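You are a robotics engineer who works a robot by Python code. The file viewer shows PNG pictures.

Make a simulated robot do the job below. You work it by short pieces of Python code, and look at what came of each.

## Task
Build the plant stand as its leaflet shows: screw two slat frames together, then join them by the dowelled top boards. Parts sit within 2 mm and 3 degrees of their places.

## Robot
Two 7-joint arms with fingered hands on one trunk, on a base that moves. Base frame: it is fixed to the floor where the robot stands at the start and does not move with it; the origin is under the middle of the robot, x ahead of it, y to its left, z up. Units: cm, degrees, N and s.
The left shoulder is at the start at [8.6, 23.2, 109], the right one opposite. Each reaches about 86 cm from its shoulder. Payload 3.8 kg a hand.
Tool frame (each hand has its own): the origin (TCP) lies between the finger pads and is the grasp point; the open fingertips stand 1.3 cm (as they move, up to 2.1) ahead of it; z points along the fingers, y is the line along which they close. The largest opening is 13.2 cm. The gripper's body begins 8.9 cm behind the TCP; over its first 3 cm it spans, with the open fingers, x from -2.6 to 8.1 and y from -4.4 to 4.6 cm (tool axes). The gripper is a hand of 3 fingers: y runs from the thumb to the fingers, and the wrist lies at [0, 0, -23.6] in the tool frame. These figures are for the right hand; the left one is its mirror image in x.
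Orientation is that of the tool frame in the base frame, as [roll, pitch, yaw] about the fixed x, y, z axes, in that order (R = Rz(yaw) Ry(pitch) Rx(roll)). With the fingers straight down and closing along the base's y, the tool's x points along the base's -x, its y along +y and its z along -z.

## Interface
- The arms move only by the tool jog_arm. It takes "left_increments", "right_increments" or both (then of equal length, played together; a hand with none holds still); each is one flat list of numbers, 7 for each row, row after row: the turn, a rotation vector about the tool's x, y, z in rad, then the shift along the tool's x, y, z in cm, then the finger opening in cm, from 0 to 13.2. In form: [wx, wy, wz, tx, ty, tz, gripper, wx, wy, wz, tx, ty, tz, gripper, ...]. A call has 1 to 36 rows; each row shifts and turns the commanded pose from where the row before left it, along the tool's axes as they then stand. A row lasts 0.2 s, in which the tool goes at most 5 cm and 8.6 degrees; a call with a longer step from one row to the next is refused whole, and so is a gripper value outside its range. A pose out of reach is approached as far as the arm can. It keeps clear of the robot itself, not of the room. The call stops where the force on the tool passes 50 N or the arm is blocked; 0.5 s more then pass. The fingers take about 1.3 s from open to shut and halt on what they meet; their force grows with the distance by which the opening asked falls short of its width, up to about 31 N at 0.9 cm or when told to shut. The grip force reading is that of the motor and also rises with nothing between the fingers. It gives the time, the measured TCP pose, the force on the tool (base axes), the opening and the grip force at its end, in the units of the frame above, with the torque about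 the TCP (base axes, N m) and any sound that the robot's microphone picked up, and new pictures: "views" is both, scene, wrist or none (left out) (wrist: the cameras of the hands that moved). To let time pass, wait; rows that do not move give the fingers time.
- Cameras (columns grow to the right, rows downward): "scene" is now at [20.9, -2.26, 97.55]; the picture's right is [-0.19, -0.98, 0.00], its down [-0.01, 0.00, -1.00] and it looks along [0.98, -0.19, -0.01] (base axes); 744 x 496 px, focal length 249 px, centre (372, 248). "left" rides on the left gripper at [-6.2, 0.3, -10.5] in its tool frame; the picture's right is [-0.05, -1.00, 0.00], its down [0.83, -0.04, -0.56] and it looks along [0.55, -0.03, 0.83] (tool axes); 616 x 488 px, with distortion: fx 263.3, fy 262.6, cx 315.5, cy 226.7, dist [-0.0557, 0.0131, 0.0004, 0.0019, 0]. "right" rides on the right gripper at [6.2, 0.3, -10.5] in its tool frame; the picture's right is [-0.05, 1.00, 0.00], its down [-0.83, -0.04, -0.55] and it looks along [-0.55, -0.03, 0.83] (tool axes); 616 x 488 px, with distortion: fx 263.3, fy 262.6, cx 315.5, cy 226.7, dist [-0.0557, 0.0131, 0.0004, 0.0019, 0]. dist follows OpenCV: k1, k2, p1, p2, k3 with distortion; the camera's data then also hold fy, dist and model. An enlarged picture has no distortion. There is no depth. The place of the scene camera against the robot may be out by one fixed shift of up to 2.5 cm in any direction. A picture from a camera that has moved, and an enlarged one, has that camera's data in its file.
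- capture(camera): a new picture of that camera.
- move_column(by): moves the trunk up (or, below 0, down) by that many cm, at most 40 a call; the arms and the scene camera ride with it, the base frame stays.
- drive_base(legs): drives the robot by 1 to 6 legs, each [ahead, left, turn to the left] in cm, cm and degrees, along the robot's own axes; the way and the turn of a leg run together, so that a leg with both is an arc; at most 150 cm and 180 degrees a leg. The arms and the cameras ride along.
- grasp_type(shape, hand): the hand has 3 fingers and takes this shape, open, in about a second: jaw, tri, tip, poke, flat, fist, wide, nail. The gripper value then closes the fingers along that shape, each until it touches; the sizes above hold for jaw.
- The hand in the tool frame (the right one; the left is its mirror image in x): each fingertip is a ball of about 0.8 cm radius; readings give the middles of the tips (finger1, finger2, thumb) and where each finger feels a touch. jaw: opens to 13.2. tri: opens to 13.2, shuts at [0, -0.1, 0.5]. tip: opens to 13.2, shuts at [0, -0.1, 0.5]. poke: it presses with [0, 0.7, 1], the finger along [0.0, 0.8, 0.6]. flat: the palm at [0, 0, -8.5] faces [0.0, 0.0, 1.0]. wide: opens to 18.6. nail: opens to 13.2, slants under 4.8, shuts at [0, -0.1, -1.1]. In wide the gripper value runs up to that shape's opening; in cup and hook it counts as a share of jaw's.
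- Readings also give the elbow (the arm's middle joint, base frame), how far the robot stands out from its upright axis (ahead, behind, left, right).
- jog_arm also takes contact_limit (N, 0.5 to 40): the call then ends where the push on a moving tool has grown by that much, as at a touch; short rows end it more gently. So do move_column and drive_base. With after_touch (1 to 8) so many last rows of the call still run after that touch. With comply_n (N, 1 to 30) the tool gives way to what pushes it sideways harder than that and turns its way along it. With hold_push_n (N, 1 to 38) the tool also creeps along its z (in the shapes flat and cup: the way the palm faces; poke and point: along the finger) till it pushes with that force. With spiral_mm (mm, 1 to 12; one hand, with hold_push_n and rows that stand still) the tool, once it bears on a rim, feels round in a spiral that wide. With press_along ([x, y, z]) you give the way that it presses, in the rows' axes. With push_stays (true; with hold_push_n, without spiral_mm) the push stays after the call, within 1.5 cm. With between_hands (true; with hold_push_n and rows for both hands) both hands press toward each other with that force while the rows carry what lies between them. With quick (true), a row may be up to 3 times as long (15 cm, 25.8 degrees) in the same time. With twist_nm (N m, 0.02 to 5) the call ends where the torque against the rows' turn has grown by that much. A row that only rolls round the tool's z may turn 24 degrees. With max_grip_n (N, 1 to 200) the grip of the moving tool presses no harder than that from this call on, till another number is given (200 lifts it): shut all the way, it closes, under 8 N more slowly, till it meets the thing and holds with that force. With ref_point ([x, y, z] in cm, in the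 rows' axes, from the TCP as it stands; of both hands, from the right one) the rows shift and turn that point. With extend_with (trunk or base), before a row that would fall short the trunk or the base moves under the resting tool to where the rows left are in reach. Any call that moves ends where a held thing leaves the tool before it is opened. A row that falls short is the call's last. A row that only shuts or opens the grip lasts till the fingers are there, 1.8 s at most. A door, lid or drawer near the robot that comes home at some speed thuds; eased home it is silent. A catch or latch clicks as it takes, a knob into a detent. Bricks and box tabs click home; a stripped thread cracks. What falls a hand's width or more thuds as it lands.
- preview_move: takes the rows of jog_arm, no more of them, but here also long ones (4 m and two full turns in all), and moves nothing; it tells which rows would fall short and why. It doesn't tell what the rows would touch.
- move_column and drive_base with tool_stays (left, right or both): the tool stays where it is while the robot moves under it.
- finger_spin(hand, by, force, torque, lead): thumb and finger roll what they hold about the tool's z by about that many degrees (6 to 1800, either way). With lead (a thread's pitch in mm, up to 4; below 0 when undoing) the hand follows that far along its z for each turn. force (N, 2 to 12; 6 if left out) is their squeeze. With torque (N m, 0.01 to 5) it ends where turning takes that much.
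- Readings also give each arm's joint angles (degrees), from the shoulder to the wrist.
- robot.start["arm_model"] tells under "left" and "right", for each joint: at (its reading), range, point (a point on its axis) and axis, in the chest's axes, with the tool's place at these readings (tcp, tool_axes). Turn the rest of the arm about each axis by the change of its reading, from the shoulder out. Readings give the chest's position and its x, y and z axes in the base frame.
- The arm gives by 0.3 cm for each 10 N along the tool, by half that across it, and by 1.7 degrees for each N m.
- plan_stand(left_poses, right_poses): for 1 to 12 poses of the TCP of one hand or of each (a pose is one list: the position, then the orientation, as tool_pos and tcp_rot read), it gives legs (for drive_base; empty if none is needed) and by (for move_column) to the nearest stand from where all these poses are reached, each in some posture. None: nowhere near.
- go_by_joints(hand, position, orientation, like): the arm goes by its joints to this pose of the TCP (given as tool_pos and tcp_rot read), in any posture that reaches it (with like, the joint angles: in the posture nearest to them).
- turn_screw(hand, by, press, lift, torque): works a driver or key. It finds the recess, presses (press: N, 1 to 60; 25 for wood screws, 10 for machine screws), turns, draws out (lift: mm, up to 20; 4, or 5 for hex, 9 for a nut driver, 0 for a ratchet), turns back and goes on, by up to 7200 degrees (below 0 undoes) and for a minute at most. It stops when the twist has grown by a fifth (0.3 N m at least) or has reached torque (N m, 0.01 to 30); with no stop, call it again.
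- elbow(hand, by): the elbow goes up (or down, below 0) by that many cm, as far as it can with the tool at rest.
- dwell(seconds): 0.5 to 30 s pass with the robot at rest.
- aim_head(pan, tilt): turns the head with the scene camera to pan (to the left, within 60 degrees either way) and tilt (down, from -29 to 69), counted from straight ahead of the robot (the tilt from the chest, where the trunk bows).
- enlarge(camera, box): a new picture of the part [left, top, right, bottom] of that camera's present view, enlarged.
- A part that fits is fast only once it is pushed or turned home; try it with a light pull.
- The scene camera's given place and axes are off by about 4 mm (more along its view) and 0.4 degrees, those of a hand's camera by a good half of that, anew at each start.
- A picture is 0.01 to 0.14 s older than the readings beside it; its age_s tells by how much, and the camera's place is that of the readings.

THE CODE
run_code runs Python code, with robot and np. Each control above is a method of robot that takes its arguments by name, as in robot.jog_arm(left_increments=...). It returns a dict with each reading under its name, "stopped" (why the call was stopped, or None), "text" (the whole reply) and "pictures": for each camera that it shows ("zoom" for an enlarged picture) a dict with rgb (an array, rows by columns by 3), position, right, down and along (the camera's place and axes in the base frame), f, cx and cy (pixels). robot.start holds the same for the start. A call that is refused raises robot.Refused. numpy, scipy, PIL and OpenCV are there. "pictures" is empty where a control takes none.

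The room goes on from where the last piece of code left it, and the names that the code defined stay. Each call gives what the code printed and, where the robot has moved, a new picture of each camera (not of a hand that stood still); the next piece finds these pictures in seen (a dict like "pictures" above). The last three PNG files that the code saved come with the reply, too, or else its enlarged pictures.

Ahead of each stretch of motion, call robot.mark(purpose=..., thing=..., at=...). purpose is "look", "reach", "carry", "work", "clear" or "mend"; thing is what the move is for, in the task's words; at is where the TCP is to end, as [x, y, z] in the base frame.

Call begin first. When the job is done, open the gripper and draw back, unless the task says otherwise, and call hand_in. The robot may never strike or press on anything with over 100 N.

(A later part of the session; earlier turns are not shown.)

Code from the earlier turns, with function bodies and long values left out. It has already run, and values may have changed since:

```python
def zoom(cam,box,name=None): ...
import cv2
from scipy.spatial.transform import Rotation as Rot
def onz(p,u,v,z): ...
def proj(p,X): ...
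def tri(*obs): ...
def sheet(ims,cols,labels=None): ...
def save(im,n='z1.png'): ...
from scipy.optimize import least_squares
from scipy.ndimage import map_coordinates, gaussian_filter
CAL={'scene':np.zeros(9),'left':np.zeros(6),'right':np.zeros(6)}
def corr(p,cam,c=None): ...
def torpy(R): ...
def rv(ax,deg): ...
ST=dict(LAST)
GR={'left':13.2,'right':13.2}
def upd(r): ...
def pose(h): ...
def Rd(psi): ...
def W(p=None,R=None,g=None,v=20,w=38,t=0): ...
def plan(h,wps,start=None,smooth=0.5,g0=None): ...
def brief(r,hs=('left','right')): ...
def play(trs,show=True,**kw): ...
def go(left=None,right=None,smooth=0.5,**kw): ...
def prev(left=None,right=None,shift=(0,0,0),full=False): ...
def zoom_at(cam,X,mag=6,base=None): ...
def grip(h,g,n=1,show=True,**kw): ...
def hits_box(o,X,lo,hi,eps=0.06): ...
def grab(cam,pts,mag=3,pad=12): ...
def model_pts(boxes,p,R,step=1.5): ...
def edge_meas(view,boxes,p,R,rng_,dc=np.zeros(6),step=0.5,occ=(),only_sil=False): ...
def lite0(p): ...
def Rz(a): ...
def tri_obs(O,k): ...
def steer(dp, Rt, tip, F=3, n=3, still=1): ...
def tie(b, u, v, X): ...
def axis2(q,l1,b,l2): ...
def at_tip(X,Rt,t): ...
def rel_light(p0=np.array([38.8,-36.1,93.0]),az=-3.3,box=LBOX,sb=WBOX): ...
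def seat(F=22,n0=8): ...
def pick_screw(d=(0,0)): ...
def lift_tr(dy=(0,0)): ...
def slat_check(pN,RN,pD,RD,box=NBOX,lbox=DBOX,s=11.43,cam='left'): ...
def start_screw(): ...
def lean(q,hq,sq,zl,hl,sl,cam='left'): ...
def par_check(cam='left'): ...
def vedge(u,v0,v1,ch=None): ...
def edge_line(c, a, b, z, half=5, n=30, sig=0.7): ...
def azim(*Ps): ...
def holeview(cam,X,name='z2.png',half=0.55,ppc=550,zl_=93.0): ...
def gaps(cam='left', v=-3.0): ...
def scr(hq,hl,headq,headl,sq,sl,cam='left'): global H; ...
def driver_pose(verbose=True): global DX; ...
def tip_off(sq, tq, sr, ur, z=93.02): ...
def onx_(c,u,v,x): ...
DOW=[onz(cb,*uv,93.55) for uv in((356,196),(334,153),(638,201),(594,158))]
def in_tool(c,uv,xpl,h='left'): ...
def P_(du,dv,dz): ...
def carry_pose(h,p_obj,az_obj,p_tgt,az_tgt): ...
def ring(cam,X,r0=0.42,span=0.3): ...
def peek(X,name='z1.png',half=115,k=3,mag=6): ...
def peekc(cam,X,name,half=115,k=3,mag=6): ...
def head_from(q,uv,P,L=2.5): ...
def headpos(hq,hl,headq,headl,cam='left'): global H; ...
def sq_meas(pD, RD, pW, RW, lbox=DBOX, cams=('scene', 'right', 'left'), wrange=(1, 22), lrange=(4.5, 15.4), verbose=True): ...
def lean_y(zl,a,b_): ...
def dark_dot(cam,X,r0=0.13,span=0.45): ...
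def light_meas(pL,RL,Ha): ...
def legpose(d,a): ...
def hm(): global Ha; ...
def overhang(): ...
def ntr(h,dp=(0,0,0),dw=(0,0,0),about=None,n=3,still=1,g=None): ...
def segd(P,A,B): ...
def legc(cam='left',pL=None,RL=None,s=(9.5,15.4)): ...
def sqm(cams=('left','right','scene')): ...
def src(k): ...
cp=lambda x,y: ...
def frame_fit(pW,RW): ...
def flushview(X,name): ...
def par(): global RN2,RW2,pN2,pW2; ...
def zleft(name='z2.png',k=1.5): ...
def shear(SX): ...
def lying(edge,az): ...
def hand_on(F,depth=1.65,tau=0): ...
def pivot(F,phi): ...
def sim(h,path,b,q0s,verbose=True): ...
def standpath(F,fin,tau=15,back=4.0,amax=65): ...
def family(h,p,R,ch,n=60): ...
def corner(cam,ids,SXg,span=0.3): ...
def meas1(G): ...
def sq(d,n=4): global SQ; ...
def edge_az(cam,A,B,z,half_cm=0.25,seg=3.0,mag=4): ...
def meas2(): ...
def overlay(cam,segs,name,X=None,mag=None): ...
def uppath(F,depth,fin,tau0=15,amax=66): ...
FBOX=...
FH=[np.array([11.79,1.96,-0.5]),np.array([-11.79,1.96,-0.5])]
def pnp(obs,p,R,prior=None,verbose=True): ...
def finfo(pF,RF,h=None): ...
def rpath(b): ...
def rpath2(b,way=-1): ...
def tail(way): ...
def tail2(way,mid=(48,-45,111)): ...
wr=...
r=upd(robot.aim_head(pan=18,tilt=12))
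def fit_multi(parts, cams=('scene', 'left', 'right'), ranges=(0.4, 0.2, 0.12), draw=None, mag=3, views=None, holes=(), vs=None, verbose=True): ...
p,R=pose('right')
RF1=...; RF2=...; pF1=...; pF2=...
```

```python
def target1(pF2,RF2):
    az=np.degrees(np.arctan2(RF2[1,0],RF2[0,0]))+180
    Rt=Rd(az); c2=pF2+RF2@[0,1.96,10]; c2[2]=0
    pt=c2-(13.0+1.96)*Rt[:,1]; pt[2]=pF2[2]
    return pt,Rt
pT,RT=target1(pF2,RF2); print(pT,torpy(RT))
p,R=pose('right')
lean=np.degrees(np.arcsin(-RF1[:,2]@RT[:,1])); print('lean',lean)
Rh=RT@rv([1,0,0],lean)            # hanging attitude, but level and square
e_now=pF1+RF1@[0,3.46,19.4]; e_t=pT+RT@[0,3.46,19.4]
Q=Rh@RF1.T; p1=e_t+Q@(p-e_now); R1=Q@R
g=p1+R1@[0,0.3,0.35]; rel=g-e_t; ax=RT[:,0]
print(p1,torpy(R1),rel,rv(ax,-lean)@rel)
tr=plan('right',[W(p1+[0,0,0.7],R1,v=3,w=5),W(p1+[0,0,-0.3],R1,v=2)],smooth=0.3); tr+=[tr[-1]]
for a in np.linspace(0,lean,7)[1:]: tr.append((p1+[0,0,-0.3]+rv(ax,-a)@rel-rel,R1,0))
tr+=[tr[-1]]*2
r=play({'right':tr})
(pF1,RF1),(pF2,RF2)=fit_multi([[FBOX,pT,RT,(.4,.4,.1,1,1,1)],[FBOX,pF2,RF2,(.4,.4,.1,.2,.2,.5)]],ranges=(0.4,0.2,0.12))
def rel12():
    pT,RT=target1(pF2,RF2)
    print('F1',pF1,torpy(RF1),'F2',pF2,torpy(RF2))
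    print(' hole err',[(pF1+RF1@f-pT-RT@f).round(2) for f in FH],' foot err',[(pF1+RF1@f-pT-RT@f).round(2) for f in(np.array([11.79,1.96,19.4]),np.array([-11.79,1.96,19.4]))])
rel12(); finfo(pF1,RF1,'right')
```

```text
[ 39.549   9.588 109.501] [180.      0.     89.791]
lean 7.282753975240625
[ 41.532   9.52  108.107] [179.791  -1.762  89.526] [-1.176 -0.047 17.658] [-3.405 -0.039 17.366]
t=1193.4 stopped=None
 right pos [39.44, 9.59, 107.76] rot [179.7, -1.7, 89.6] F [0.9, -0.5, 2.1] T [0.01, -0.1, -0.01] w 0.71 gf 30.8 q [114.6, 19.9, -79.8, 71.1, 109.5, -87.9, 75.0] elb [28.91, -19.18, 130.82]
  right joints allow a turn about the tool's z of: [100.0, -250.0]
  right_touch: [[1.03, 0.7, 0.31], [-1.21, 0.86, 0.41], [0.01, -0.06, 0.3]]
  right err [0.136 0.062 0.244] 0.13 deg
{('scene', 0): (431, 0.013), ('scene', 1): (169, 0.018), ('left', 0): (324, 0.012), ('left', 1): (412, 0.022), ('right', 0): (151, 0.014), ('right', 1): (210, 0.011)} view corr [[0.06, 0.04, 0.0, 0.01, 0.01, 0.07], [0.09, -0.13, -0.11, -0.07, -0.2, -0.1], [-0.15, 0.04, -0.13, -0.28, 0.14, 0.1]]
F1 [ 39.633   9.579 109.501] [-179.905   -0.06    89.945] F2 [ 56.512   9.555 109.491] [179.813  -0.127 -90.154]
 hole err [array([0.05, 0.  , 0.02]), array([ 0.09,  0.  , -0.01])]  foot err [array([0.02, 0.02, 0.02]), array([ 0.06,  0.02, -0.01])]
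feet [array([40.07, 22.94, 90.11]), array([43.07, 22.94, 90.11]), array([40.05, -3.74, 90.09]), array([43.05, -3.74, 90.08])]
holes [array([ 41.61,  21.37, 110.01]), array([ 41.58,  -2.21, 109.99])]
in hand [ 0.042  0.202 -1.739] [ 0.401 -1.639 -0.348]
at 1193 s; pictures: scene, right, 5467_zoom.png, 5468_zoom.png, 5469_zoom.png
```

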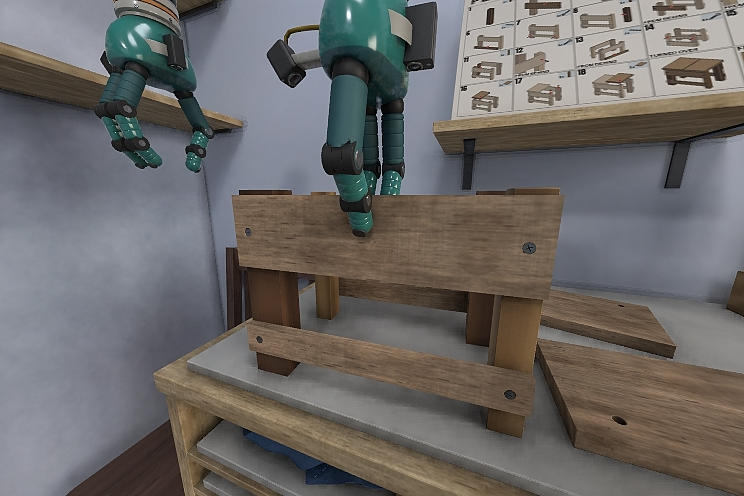

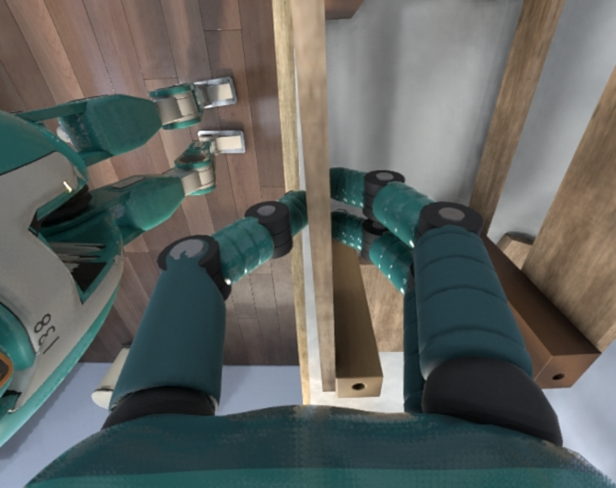

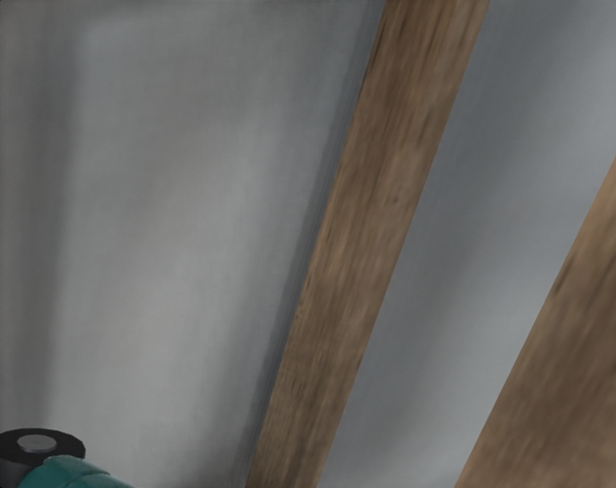

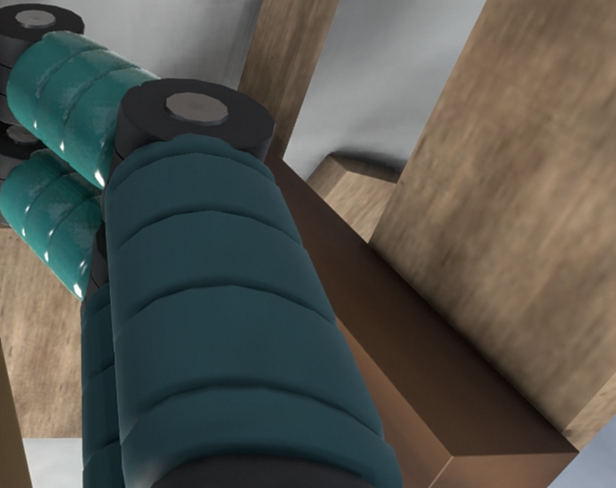

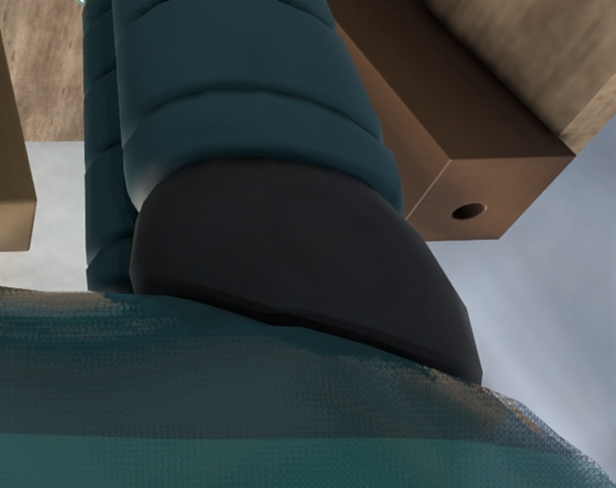

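```python
def hole_fit(cam,X,r0=0.42,span=0.3,dc=None,name=None):
    z=zoom_at(cam,X,mag=6); cc=CAL[cam].copy()
    if dc is not None: cc[:6]+=dc
    c=corr(z,cam,cc); g=cv2.GaussianBlur(z['rgb'].astype(np.float32).mean(2),(0,0),0.7); th=np.linspace(0,2*np.pi,72,endpoint=False); cs=np.c_[np.cos(th),np.sin(th),0*th]
    def samp(P): uv=proj(c,P); return np.log(map_coordinates(g,[uv[:,1],uv[:,0]],order=1,mode='nearest')+8)
    X=np.array(X,float); rr=r0
    for sp,st,rs in((span,0.03,[r0]),(0.04,0.008,np.arange(r0-0.06,r0+0.08,0.015))):
        X0=X.copy(); best=-1e9
        for r_ in rs:
          for dx in np.arange(-sp,sp+1e-6,st):
            for dy in np.arange(-sp,sp+1e-6,st):
                Xc=X0+[dx,dy,0]; d=samp(Xc+(r_+.025)*cs)-samp(Xc+(r_-.025)*cs); s=(np.sign(d)*np.sqrt(np.abs(d))).mean()
                if s>best: best,X,rr=s,Xc,r_
    im=z['rgb'].copy()
    for u,v in proj(c,X+rr*cs)[::4]: cv2.circle(im,(int(round(u)),int(round(v))),1,(0,255,0),-1)
    u,v=proj(c,X)[0]; u=int(min(max(u,70),im.shape[1]-70)); v=int(min(max(v,70),im.shape[0]-70))
    return X,rr,cv2.resize(im[v-70:v+70,u-70:u+70],None,fx=2,fy=2,interpolation=cv2.INTER_CUBIC)
HL=[pF1+RF1@FH[0],pF2+RF2@FH[1]]; HR=[pF1+RF1@FH[1],pF2+RF2@FH[0]]; ims=[]
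for cam,H in(('left',HL),('right',HR)):
    for dc in(None,fit_multi.vc[cam]):
        o=[hole_fit(cam,X,dc=dc) for X in H]; print(cam,[a[0].round(2) for a in o],[round(a[1],2) for a in o],(o[1][0]-o[0][0]).round(2))
    ims+=[a[2] for a in o]
save(np.hstack(ims),'a.png')
```

```text
left [array([ 41.59,  21.31, 110.01]), array([ 54.55,  21.25, 109.97])] [np.float64(0.4), np.float64(0.4)] [12.96 -0.06 -0.04]
left [array([ 41.59,  21.34, 110.01]), array([ 54.58,  21.36, 109.97])] [np.float64(0.4), np.float64(0.4)] [12.99  0.01 -0.04]
right [array([ 41.64,  -1.87, 109.99]), array([ 54.21,  -1.89, 110.02])] [np.float64(0.47), np.float64(0.36)] [12.56 -0.02  0.04]
right [array([ 41.57,  -2.23, 109.99]), array([ 54.55,  -2.24, 110.02])] [np.float64(0.42), np.float64(0.39)] [12.98 -0.01  0.04]
at 1193 s; pictures: a.png
```

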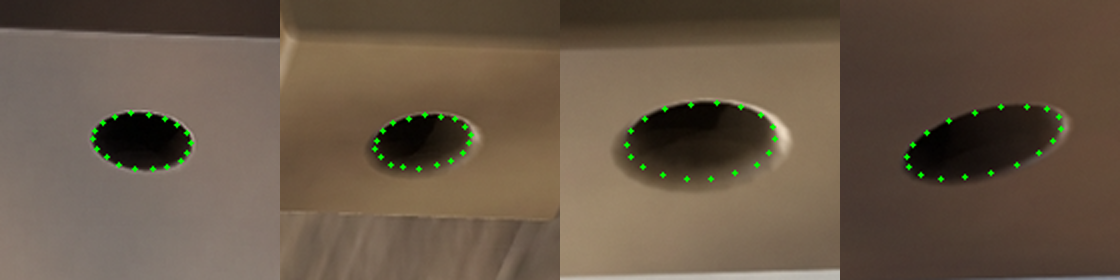

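```python
p,R=pose('right')
robot.mark(purpose='clear',thing='first slat frame',at=[41,2,115])
r=go(right=[W(p+[0,0,0.15],R,2.0,t=0.5),W(p+[0,0,0.3],R,4.0,t=0.5),W(p+[0,0,4.8],R,4.0,v=8),W([43,0,115],Rd(110),4.0,v=12)],smooth=0.4)
robot.mark(purpose='reach',thing='dowel',at=[61.8,-51,93.6])
r=upd(robot.grasp_type(shape='tip',hand='right')); GR['right']=13.2; brief(r,('right',)); print(r['right_fingertips'])
(pF1,RF1),(pF2,RF2)=fit_multi([[FBOX,pF1,RF1,(.4,.4,.1,1,1,1)],[FBOX,pF2,RF2,(.4,.4,.1,.2,.2,.5)]],ranges=(0.3,0.2,0.12)); rel12()
save(robot.capture(camera='right')['pictures']['right']['rgb'],'a.png'); save(robot.capture(camera='scene')['pictures']['scene']['rgb'],'b.png')
```

```text
t=1199.1 stopped=None
 right pos [42.81, -0.04, 114.62] rot [-179.9, -0.3, 110.2] F [0.7, 0.2, -0.5] T [-0.01, -0.03, -0.01] w 3.81 gf 0.1 q [115.0, 32.1, -75.2, 71.5, 110.3, -98.5, 45.7] elb [28.5, -25.72, 133.22]
  right joints allow a turn about the tool's z of: [130.0, -220.0]
  right err [-0.19 -0.04 -0.38] 0.37 deg
t=1200.0 stopped=None
 right pos [42.83, -0.03, 114.65] rot [-179.8, -0.2, 110.1] F [0.7, -0.2, -0.2] T [0.0, -0.01, -0.02] w 12.62 gf 0.0 q [115.0, 32.1, -75.2, 71.4, 110.3, -98.6, 45.7] elb [28.5, -25.72, 133.22]
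[[1.25, 7.32, 0.61], [-1.15, 7.24, 0.54], [0.0, -7.39, 0.46]]
{('scene', 0): (437, 0.011), ('scene', 1): (232, 0.02), ('left', 0): (81, 0.039), ('left', 1): (388, 0.022), ('right', 0): (195, 0.021), ('right', 1): (249, 0.019)} view corr [[0.06, 0.02, 0.07, -0.13, 0.14, 0.01], [-0.21, -0.22, -0.43, 0.07, 0.31, -0.08], [-0.08, 0.27, 0.08, 0.09, -0.07, -0.03]]
F1 [ 39.368   9.592 109.465] [-179.814    0.098   89.735] F2 [ 56.456   9.506 109.436] [-179.955   -0.184  -90.235]
 hole err [array([-0.17,  0.05,  0.  ]), array([-0.18,  0.05,  0.04])]  foot err [array([-0.23,  0.02,  0.  ]), array([-0.25,  0.02,  0.04])]
at 1200 s; pictures: scene, right, left, a.png, b.png
```

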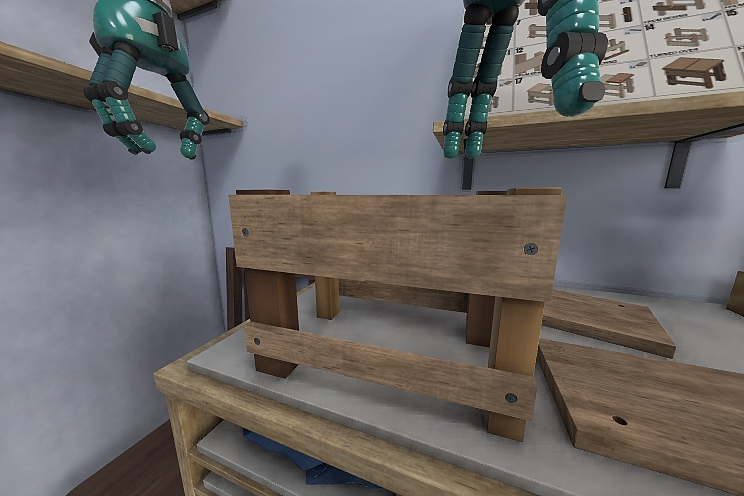

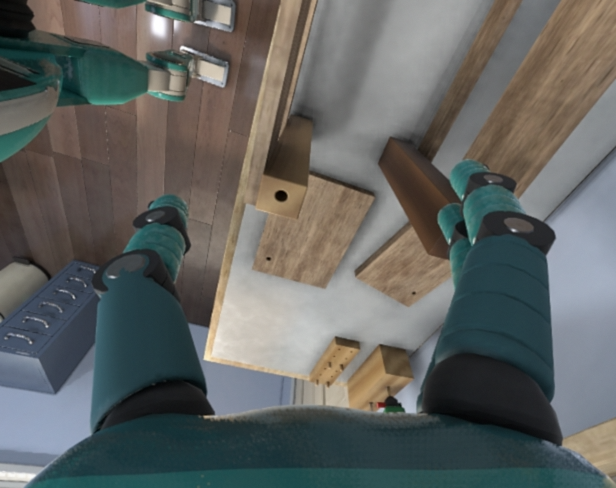

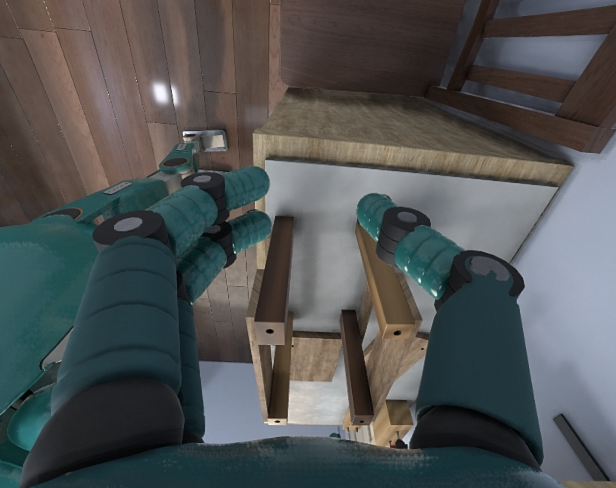

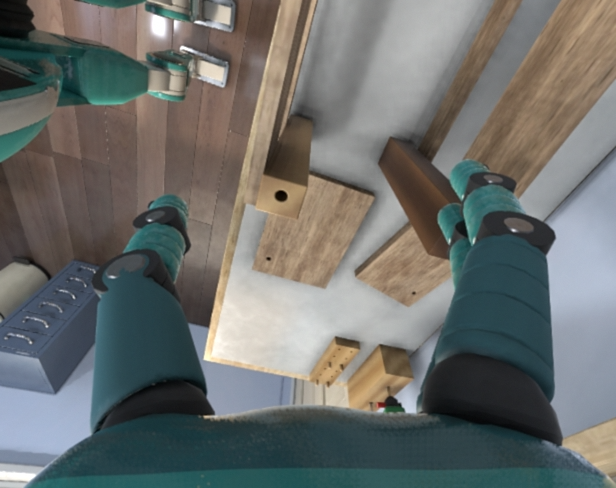

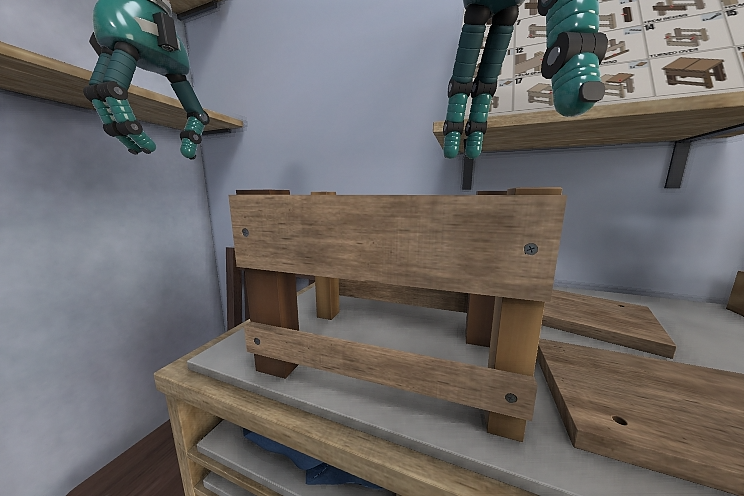

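```python
b0=np.array([*ST['robot x, y, heading'][:2],0]); print(ST['left_tool_pos'],ST['chest position'],ST['head pan, tilt'],ST['stands out'])
def dowpath(D,H,psi=180,psi2=180):
    D=np.array(D,float); H=np.array(H,float)
    return [W([52,-35,113],Rd(psi)),W([58,-49,103],Rd(psi)),W([D[0],D[1],98],Rd(psi)),W([D[0],D[1],93.3],Rd(psi)),W([D[0],D[1],99],Rd(psi)),W([52,-40,108],Rd(psi)),W([48,-12,116],Rd(psi2)),W([H[0],H[1],116],Rd(psi2)),W([H[0],H[1],112],Rd(psi2)),W([H[0],H[1],116],Rd(psi2))]
for b in [(11.5,3),(12.5,4),(10,2)]:
    print(b); prev(right=dowpath((64.86,-51.1),(41.35,21.37))+dowpath((61.8,-50.96),(54.55,21.33)),shift=np.array([b[0],b[1],0])-b0)
```

```text
[44.79, 39.16, 115.86] [-5.82, -1.13, 118.58] [18.1, 12.0] [55.4, 28.0, 54.7, 31.7]
(11.5, 3)
every row is in reach
right fingertips at the last pose, as now bent (base frame): [[38.4, 24.5, 115.4], [40.8, 24.4, 115.4], [39.6, 9.9, 115.5]]
(12.5, 4)
every row is in reach
right fingertips at the last pose, as now bent (base frame): [[37.4, 23.5, 115.4], [39.8, 23.4, 115.4], [38.6, 8.9, 115.5]]
(10, 2)
right hand would fall short: row 18, 20 (row 18: the arm is stretched; short by 1.1 cm and 0.0 degrees; the last pose is in reach with the trunk moved by -5.0 cm; with extend_with the robot looks for a place from which the rows are in reach)
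right fingertips at the last pose, as now bent (base frame): [[39.9, 25.5, 115.4], [42.3, 25.4, 115.3], [41.1, 10.9, 115.5]]
at 1200 s; pictures: scene
```

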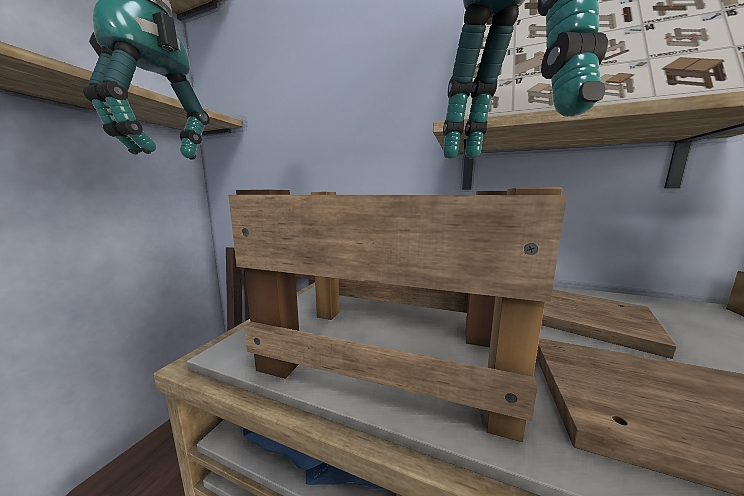

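```python
r=upd(robot.drive_base(legs=[[9.46,-0.39,25]],tool_stays='both')); brief(r); print(ST['robot x, y, heading'],ST['chest position'],ST['stands out'])
prev(right=dowpath((64.86,-51.1),(41.35,21.37))+dowpath((61.8,-50.96),(54.55,21.33)))
```

```text
t=1204.2 stopped=None
 left pos [45.03, 38.49, 116.78] rot [-179.4, 0.6, -90.1] F [0.7, -0.5, -0.5] T [0.01, -0.02, -0.03] w 3.90 gf 0.1 q [104.1, 51.5, -64.0, 72.6, -79.8, 109.0, 21.8] elb [17.78, 46.26, 129.89]
 right pos [42.72, -0.59, 114.58] rot [-179.7, -0.3, 109.7] F [0.3, 0.0, -0.2] T [0.02, 0.01, -0.02] w 13.16 gf 0.1 q [112.2, 71.2, -72.8, 118.8, 119.7, -94.5, 78.7] elb [44.53, -29.99, 134.21]
[5.64, 0.49, 24.9] [3.48, -0.48, 118.57] [58.4, 28.0, 43.5, 50.7]
every row is in reach
right fingertips at the last pose, as now bent (base frame): [[53.3, 28.8, 116.2], [55.7, 28.8, 116.2], [54.5, 13.9, 116.2]]
at 1204 s; pictures: scene, right, left
```

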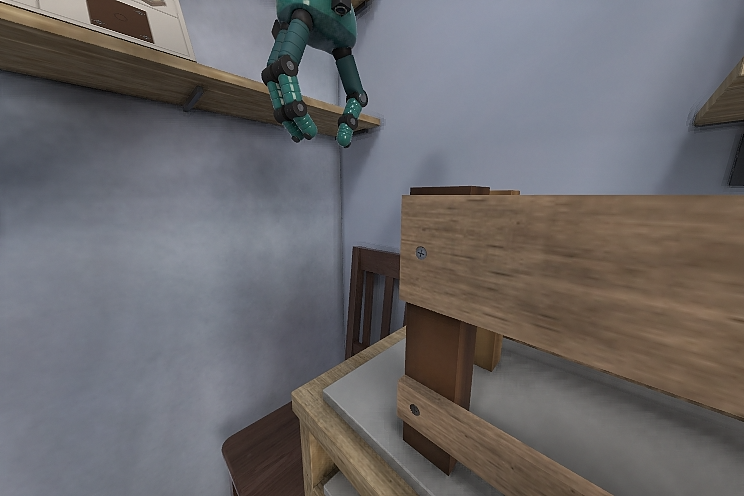

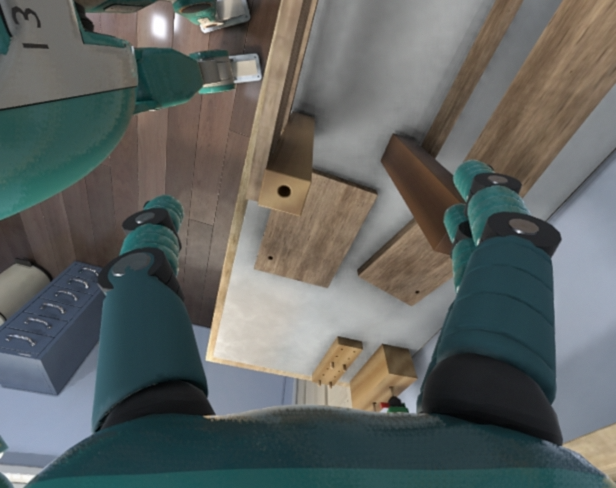

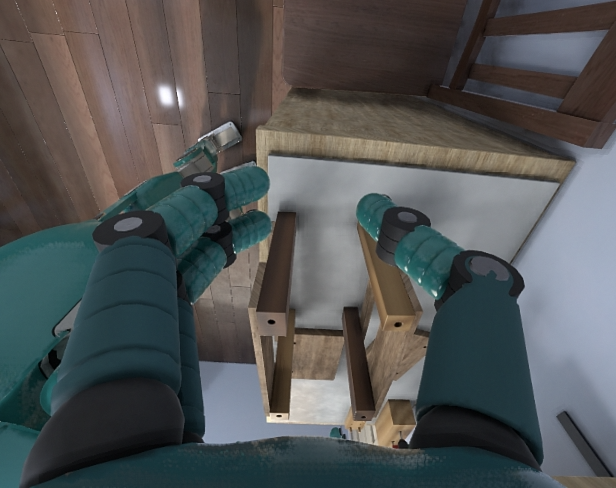

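```python
print(DOW)
D=np.array([61.8,-50.96,93.55])
robot.mark(purpose='reach',thing='dowel',at=[61.8,-51,93.3])
r=go(right=[W([48,-20,113],Rd(145),5.0),W([55,-45,104],Rd(180),2.4),W([60.5,-50.5,99],Rd(180),2.4),W(D+[0,0,3.2],Rd(180),2.4,v=8)]); print(r['right_fingertips'])
r=upd(robot.aim_head(pan=-58,tilt=20))
q=peek(D,'a.png',half=200,k=2); q=peekc('right',D,'b.png',half=200,k=2,mag=3)
```

```text
[array([ 61.799, -50.959,  93.55 ]), array([ 64.863, -51.096,  93.55 ]), array([ 61.506, -59.938,  93.55 ]), array([ 64.508, -60.128,  93.55 ])]
t=1209.0 stopped=None
 right pos [61.68, -50.74, 97.52] rot [179.6, 1.1, 180.0] F [0.4, -0.1, -0.2] T [-0.04, -0.02, -0.04] w 2.45 gf 0.1 q [78.2, 109.4, -97.0, 71.9, 115.8, -72.7, -91.4] elb [32.48, -47.55, 128.23]
  right joints allow a turn about the tool's z of: [260.0, -80.0]
  right err [-0.12  0.22  0.77] 1.17 deg
[[1.22, 2.0, 0.46], [-1.18, 1.96, 0.49], [-0.08, -2.13, 0.38]]
at 1211 s; pictures: scene, right, a.png, b.png
```

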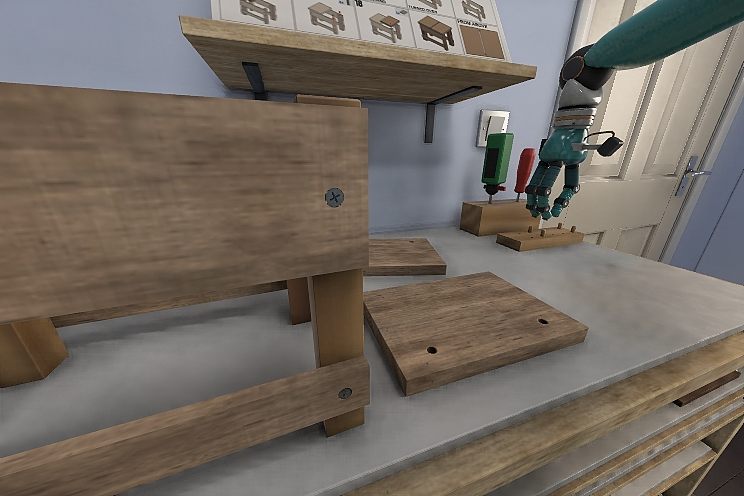

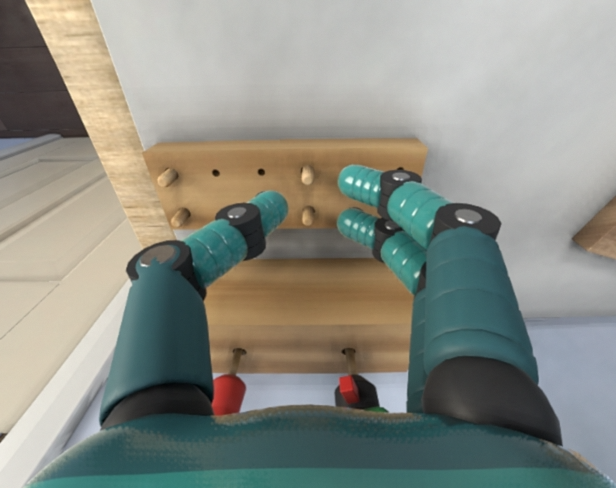

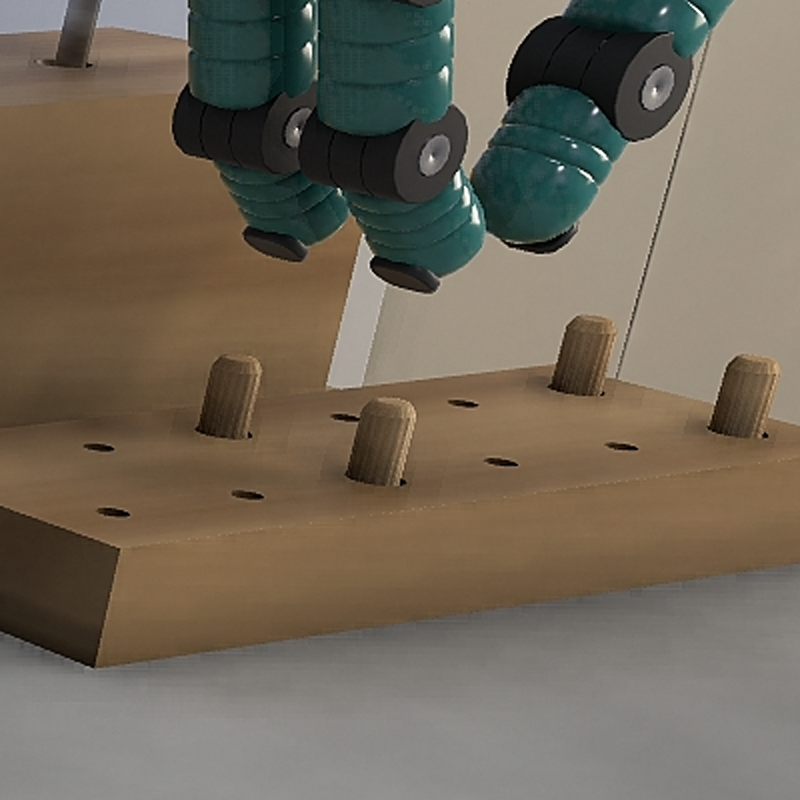

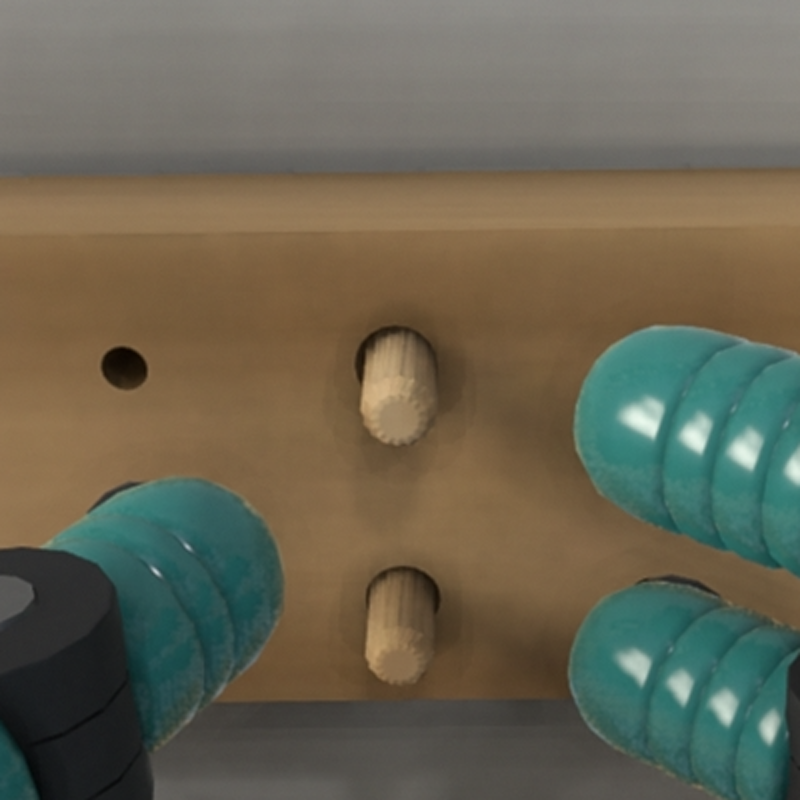

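```python
robot.mark(purpose='look',thing='dowel',at=pose('right')[0].round(1).tolist())
r=grip('right',0,n=2); print(r['text'].split('right_tool_pos')[1][:600])
q=peekc('right',pose('right')[0]+[0,0,-0.5],'b.png',half=200,k=2,mag=3); q=peek(pose('right')[0],'a.png',half=200,k=2)
```

```text
t=1212.4 stopped=None
 right pos [61.71, -50.7, 97.51] rot [179.6, 1.1, -179.9] F [0.2, -1.3, -0.8] T [0.01, 0.01, -0.01] w 0.01 gf 30.9 q [78.2, 109.4, -97.0, 71.9, 115.8, -72.7, -91.4] elb [32.7, -47.53, 128.34]
  right joints allow a turn about the tool's z of: [260.0, -80.0]
  tips [[1.19, 0.04, 0.22], [-1.18, 0.05, 0.33], [-0.04, -0.01, 0.15]]
: [61.71, -50.7, 97.51]
right_tcp_rot: [179.6, 1.1, -179.9]
right_force: [0.2, -1.3, -0.8]
right_mean force: [0.03, -0.07, -0.07]
right_wrist_torque: [0.01, 0.01, -0.01]
right_grip_width: 0.01
right_grasp_force: 30.9
right_shape: tip
right_fingertips: [[1.19, 0.04, 0.22], [-1.18, 0.05, 0.33], [-0.04, -0.01, 0.15]]
right_joint angles: [78.2, 109.4, -97.0, 71.9, 115.8, -72.7, -91.4]
right_elbow: [32.7, -47.53, 128.34]
right joints allow a turn about the tool's z of: [260.0, -80.0]
trunk travel left (down, up): [-48.4, -0.3]
robot x, y, heading: [5.65, 0.49, 24.9]
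stands out: [58.4, 28.0, 43.5, 7
at 1212 s; pictures: scene, right, b.png, a.png
```

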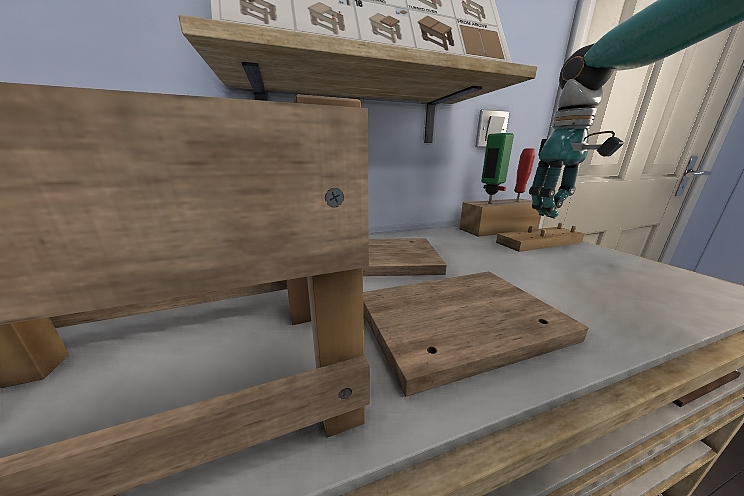

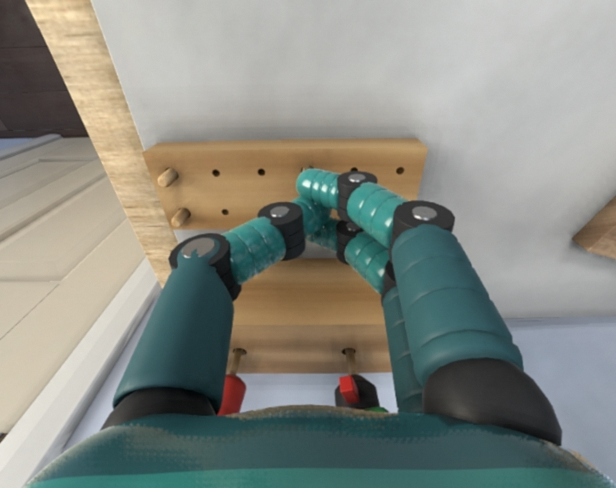

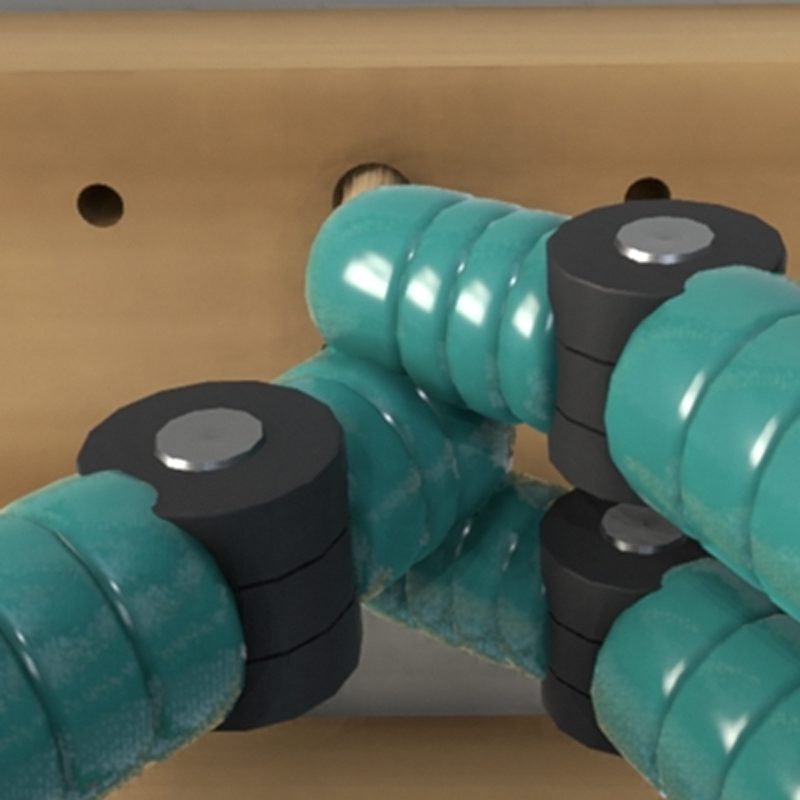

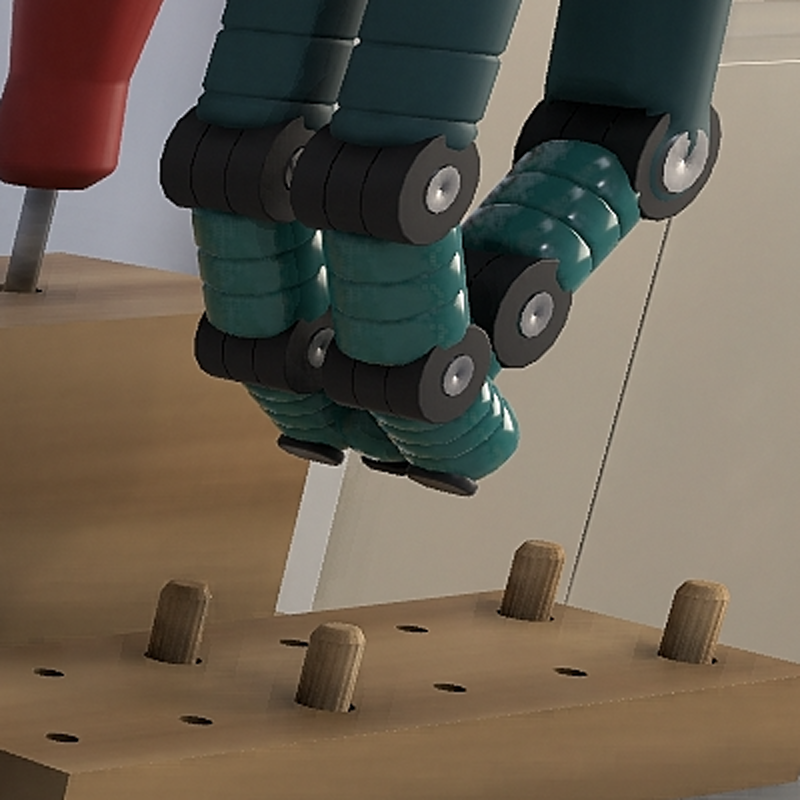

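```python
D=DOW[1].copy(); Rp=Rd(180); OFF=np.array([0.6,-0.05,0])
robot.mark(purpose='reach',thing='dowel',at=(D-Rp@OFF).round(1).tolist())
r=go(right=[W(D-Rp@OFF+[0,0,2.1],Rp,2.0,v=6)]); print(r['right_fingertips'])
qa=peek(D,'a.png',half=130,k=3); qb=peekc('right',D,'b.png',half=130,k=3,mag=4)
print(proj(qa,D),proj(corr(qb,'right'),D))
```

```text
t=1214.3 stopped=None
 right pos [65.43, -51.16, 95.63] rot [-179.7, -0.4, -180.0] F [0.6, 0.3, 0.5] T [0.02, 0.01, 0.02] w 2.11 gf 0.0 q [75.7, 99.2, -97.1, 56.7, 119.0, -74.6, -96.8] elb [36.76, -45.08, 126.03]
  right joints allow a turn about the tool's z of: [270.0, -70.0]
  right err [-0.033 -0.114 -0.02 ] 0.50 deg
[[1.2, 1.77, 0.57], [-1.17, 1.78, 0.52], [0.03, -1.92, 0.42]]
[[392.022 393.804]] [[393.517 392.861]]
at 1214 s; pictures: scene, right, a.png, b.png
```

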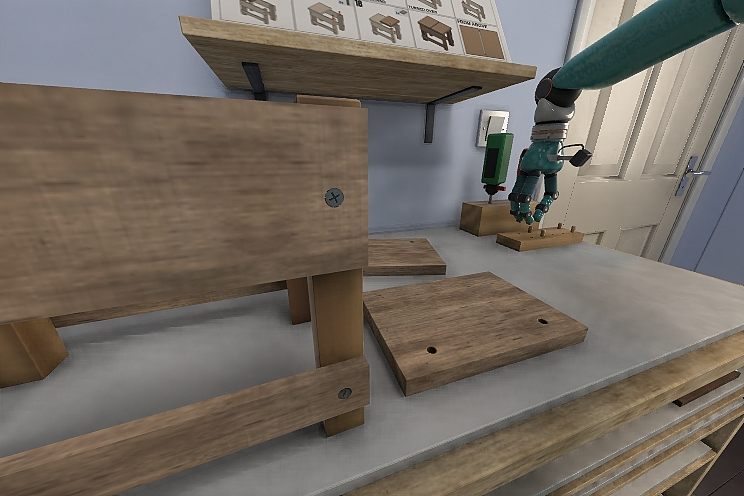

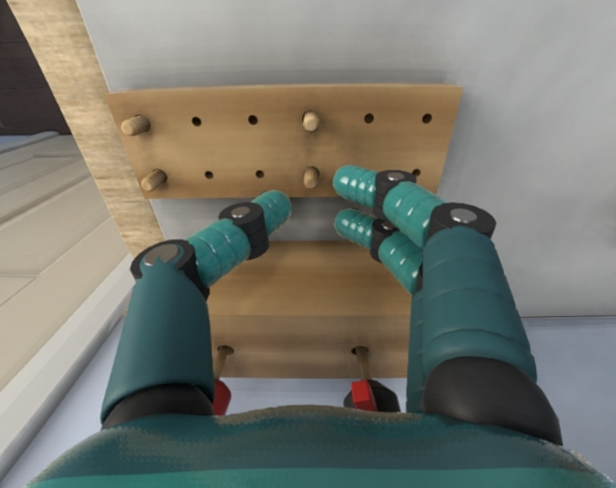

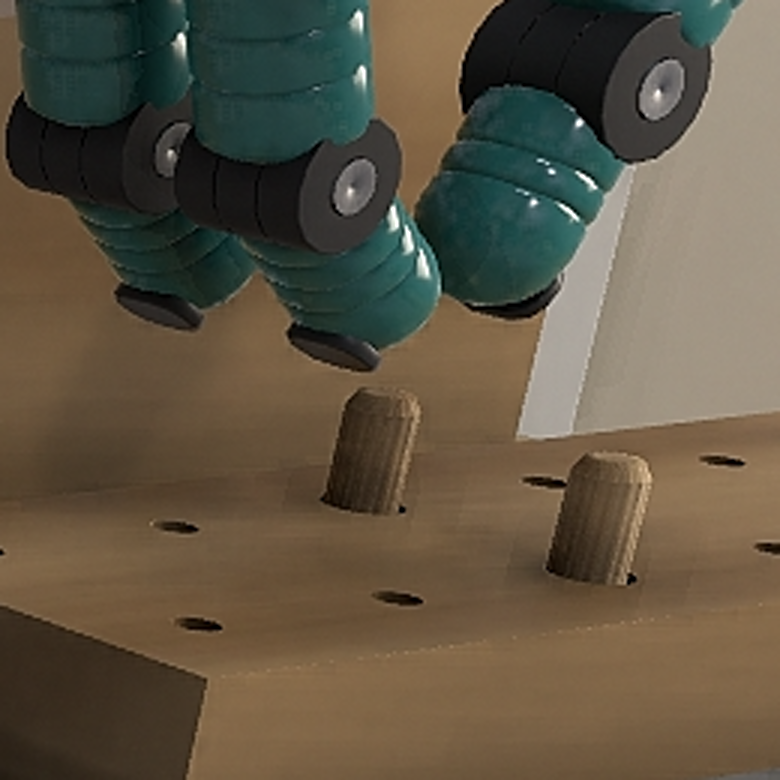

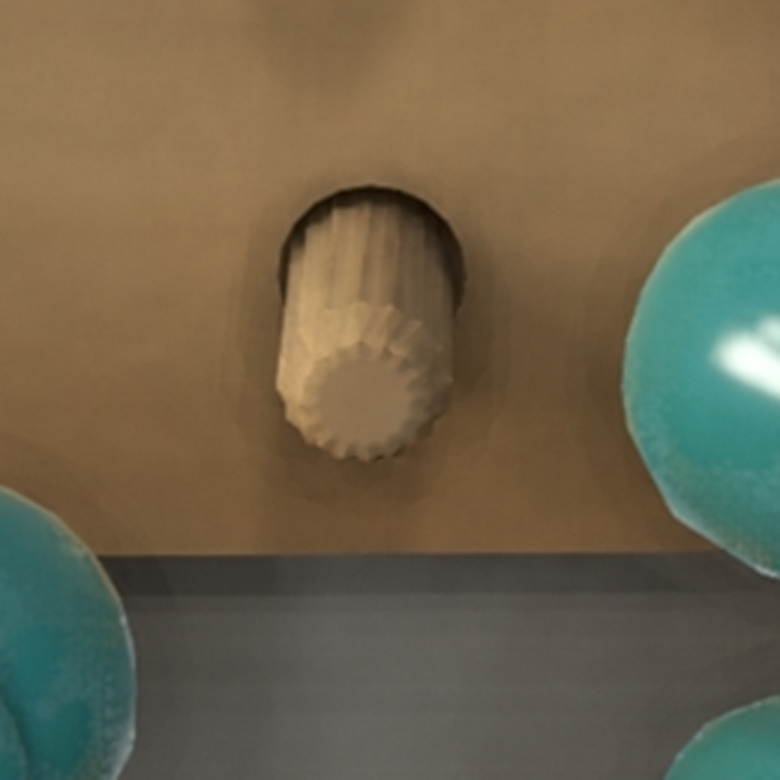

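```python
cb=corr(qb,'right'); X,e=tri((qa,382,391),(cb,364,401)); Xh=onz(cb,364,401,93.55); print(X,e,Xh)
p,R=pose('right'); print('in tool',R.T@(Xh-p))
Dn=Xh.copy(); Dn[2]=93.55
tg=Dn-Rp@OFF; tg[2]=93.56
r=go(right=[W(tg,Rp,2.0,v=4)],smooth=0.4)
qa=peek(D,'a.png',half=130,k=3); qb=peekc('right',D,'b.png',half=160,k=2,mag=3)
```

```text
[ 64.983 -51.195  93.509] [0.074, 0.074] [ 64.894 -51.228  93.55 ]
in tool [ 0.521 -0.057  2.084]
t=1215.6 stopped=None
 right pos [65.49, -51.28, 93.58] rot [179.9, 0.2, 180.0] F [0.0, -0.9, -0.2] T [-0.03, 0.01, -0.01] w 2.11 gf 0.0 q [76.5, 98.2, -102.6, 56.8, 122.5, -70.4, -98.1] elb [37.49, -44.94, 125.51]
  right joints allow a turn about the tool's z of: [270.0, -70.0]
  right err [-0.004 -0.102  0.02 ] 0.22 deg
at 1216 s; pictures: scene, right, a.png, b.png
```

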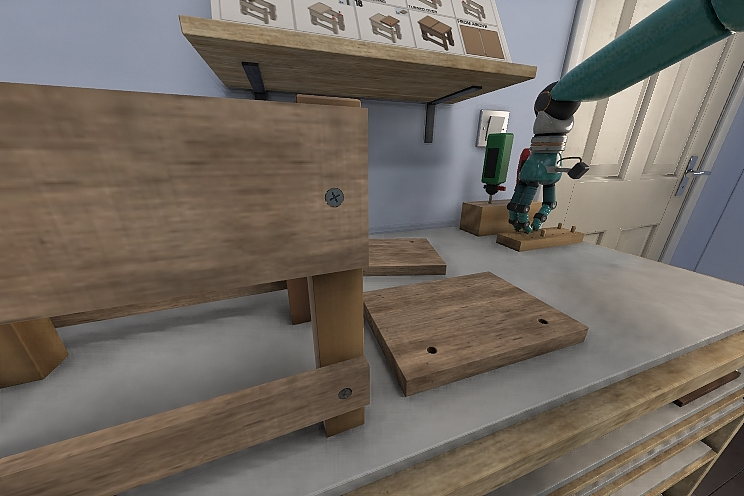

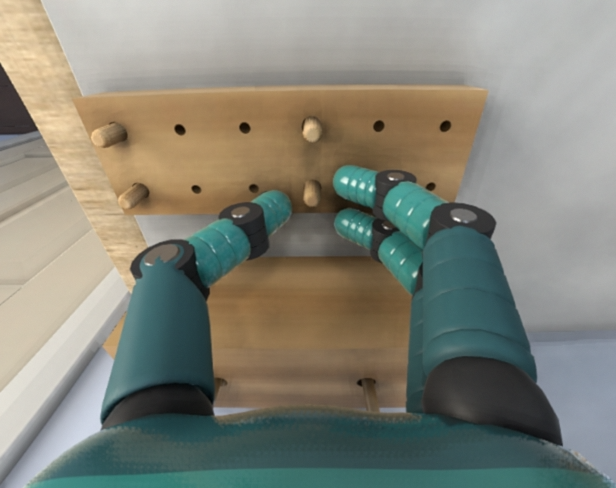

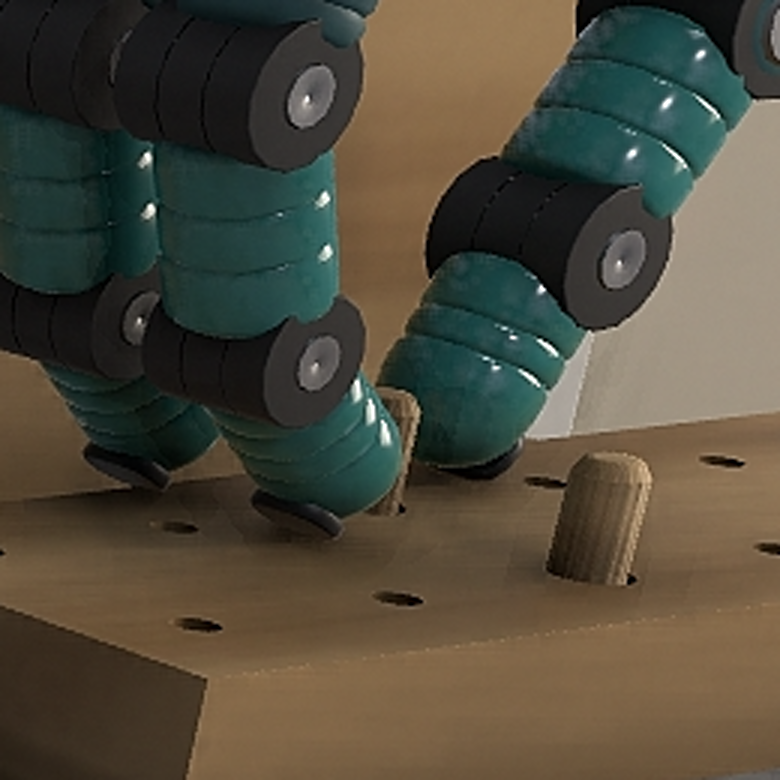

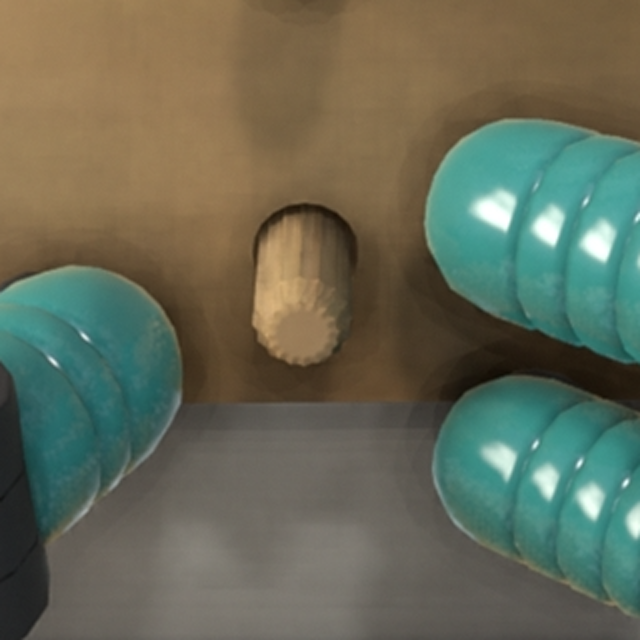

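```python
r=grip('right',0,n=2,max_grip_n=10)
qa=peek(D,'a.png',half=130,k=3); qb=peekc('right',D,'b.png',half=160,k=2,mag=3)
```

```text
t=1217.5 stopped=None
 right pos [65.46, -51.33, 93.61] rot [179.9, 0.2, 179.9] F [-0.2, -0.2, 0.6] T [0.0, 0.04, 0.01] w 0.02 gf 9.6 q [76.5, 98.3, -102.5, 56.8, 122.5, -70.4, -98.1] elb [37.58, -44.92, 125.96]
  right joints allow a turn about the tool's z of: [270.0, -70.0]
  right_touch: [[0.71, 0.47, 0.59], -, [0.11, 0.04, 0.41]]
  tips [[1.17, 0.79, 0.46], [-1.22, 0.16, 0.33], [-0.01, -0.81, 0.33]]
at 1218 s; pictures: scene, right, a.png, b.png
```

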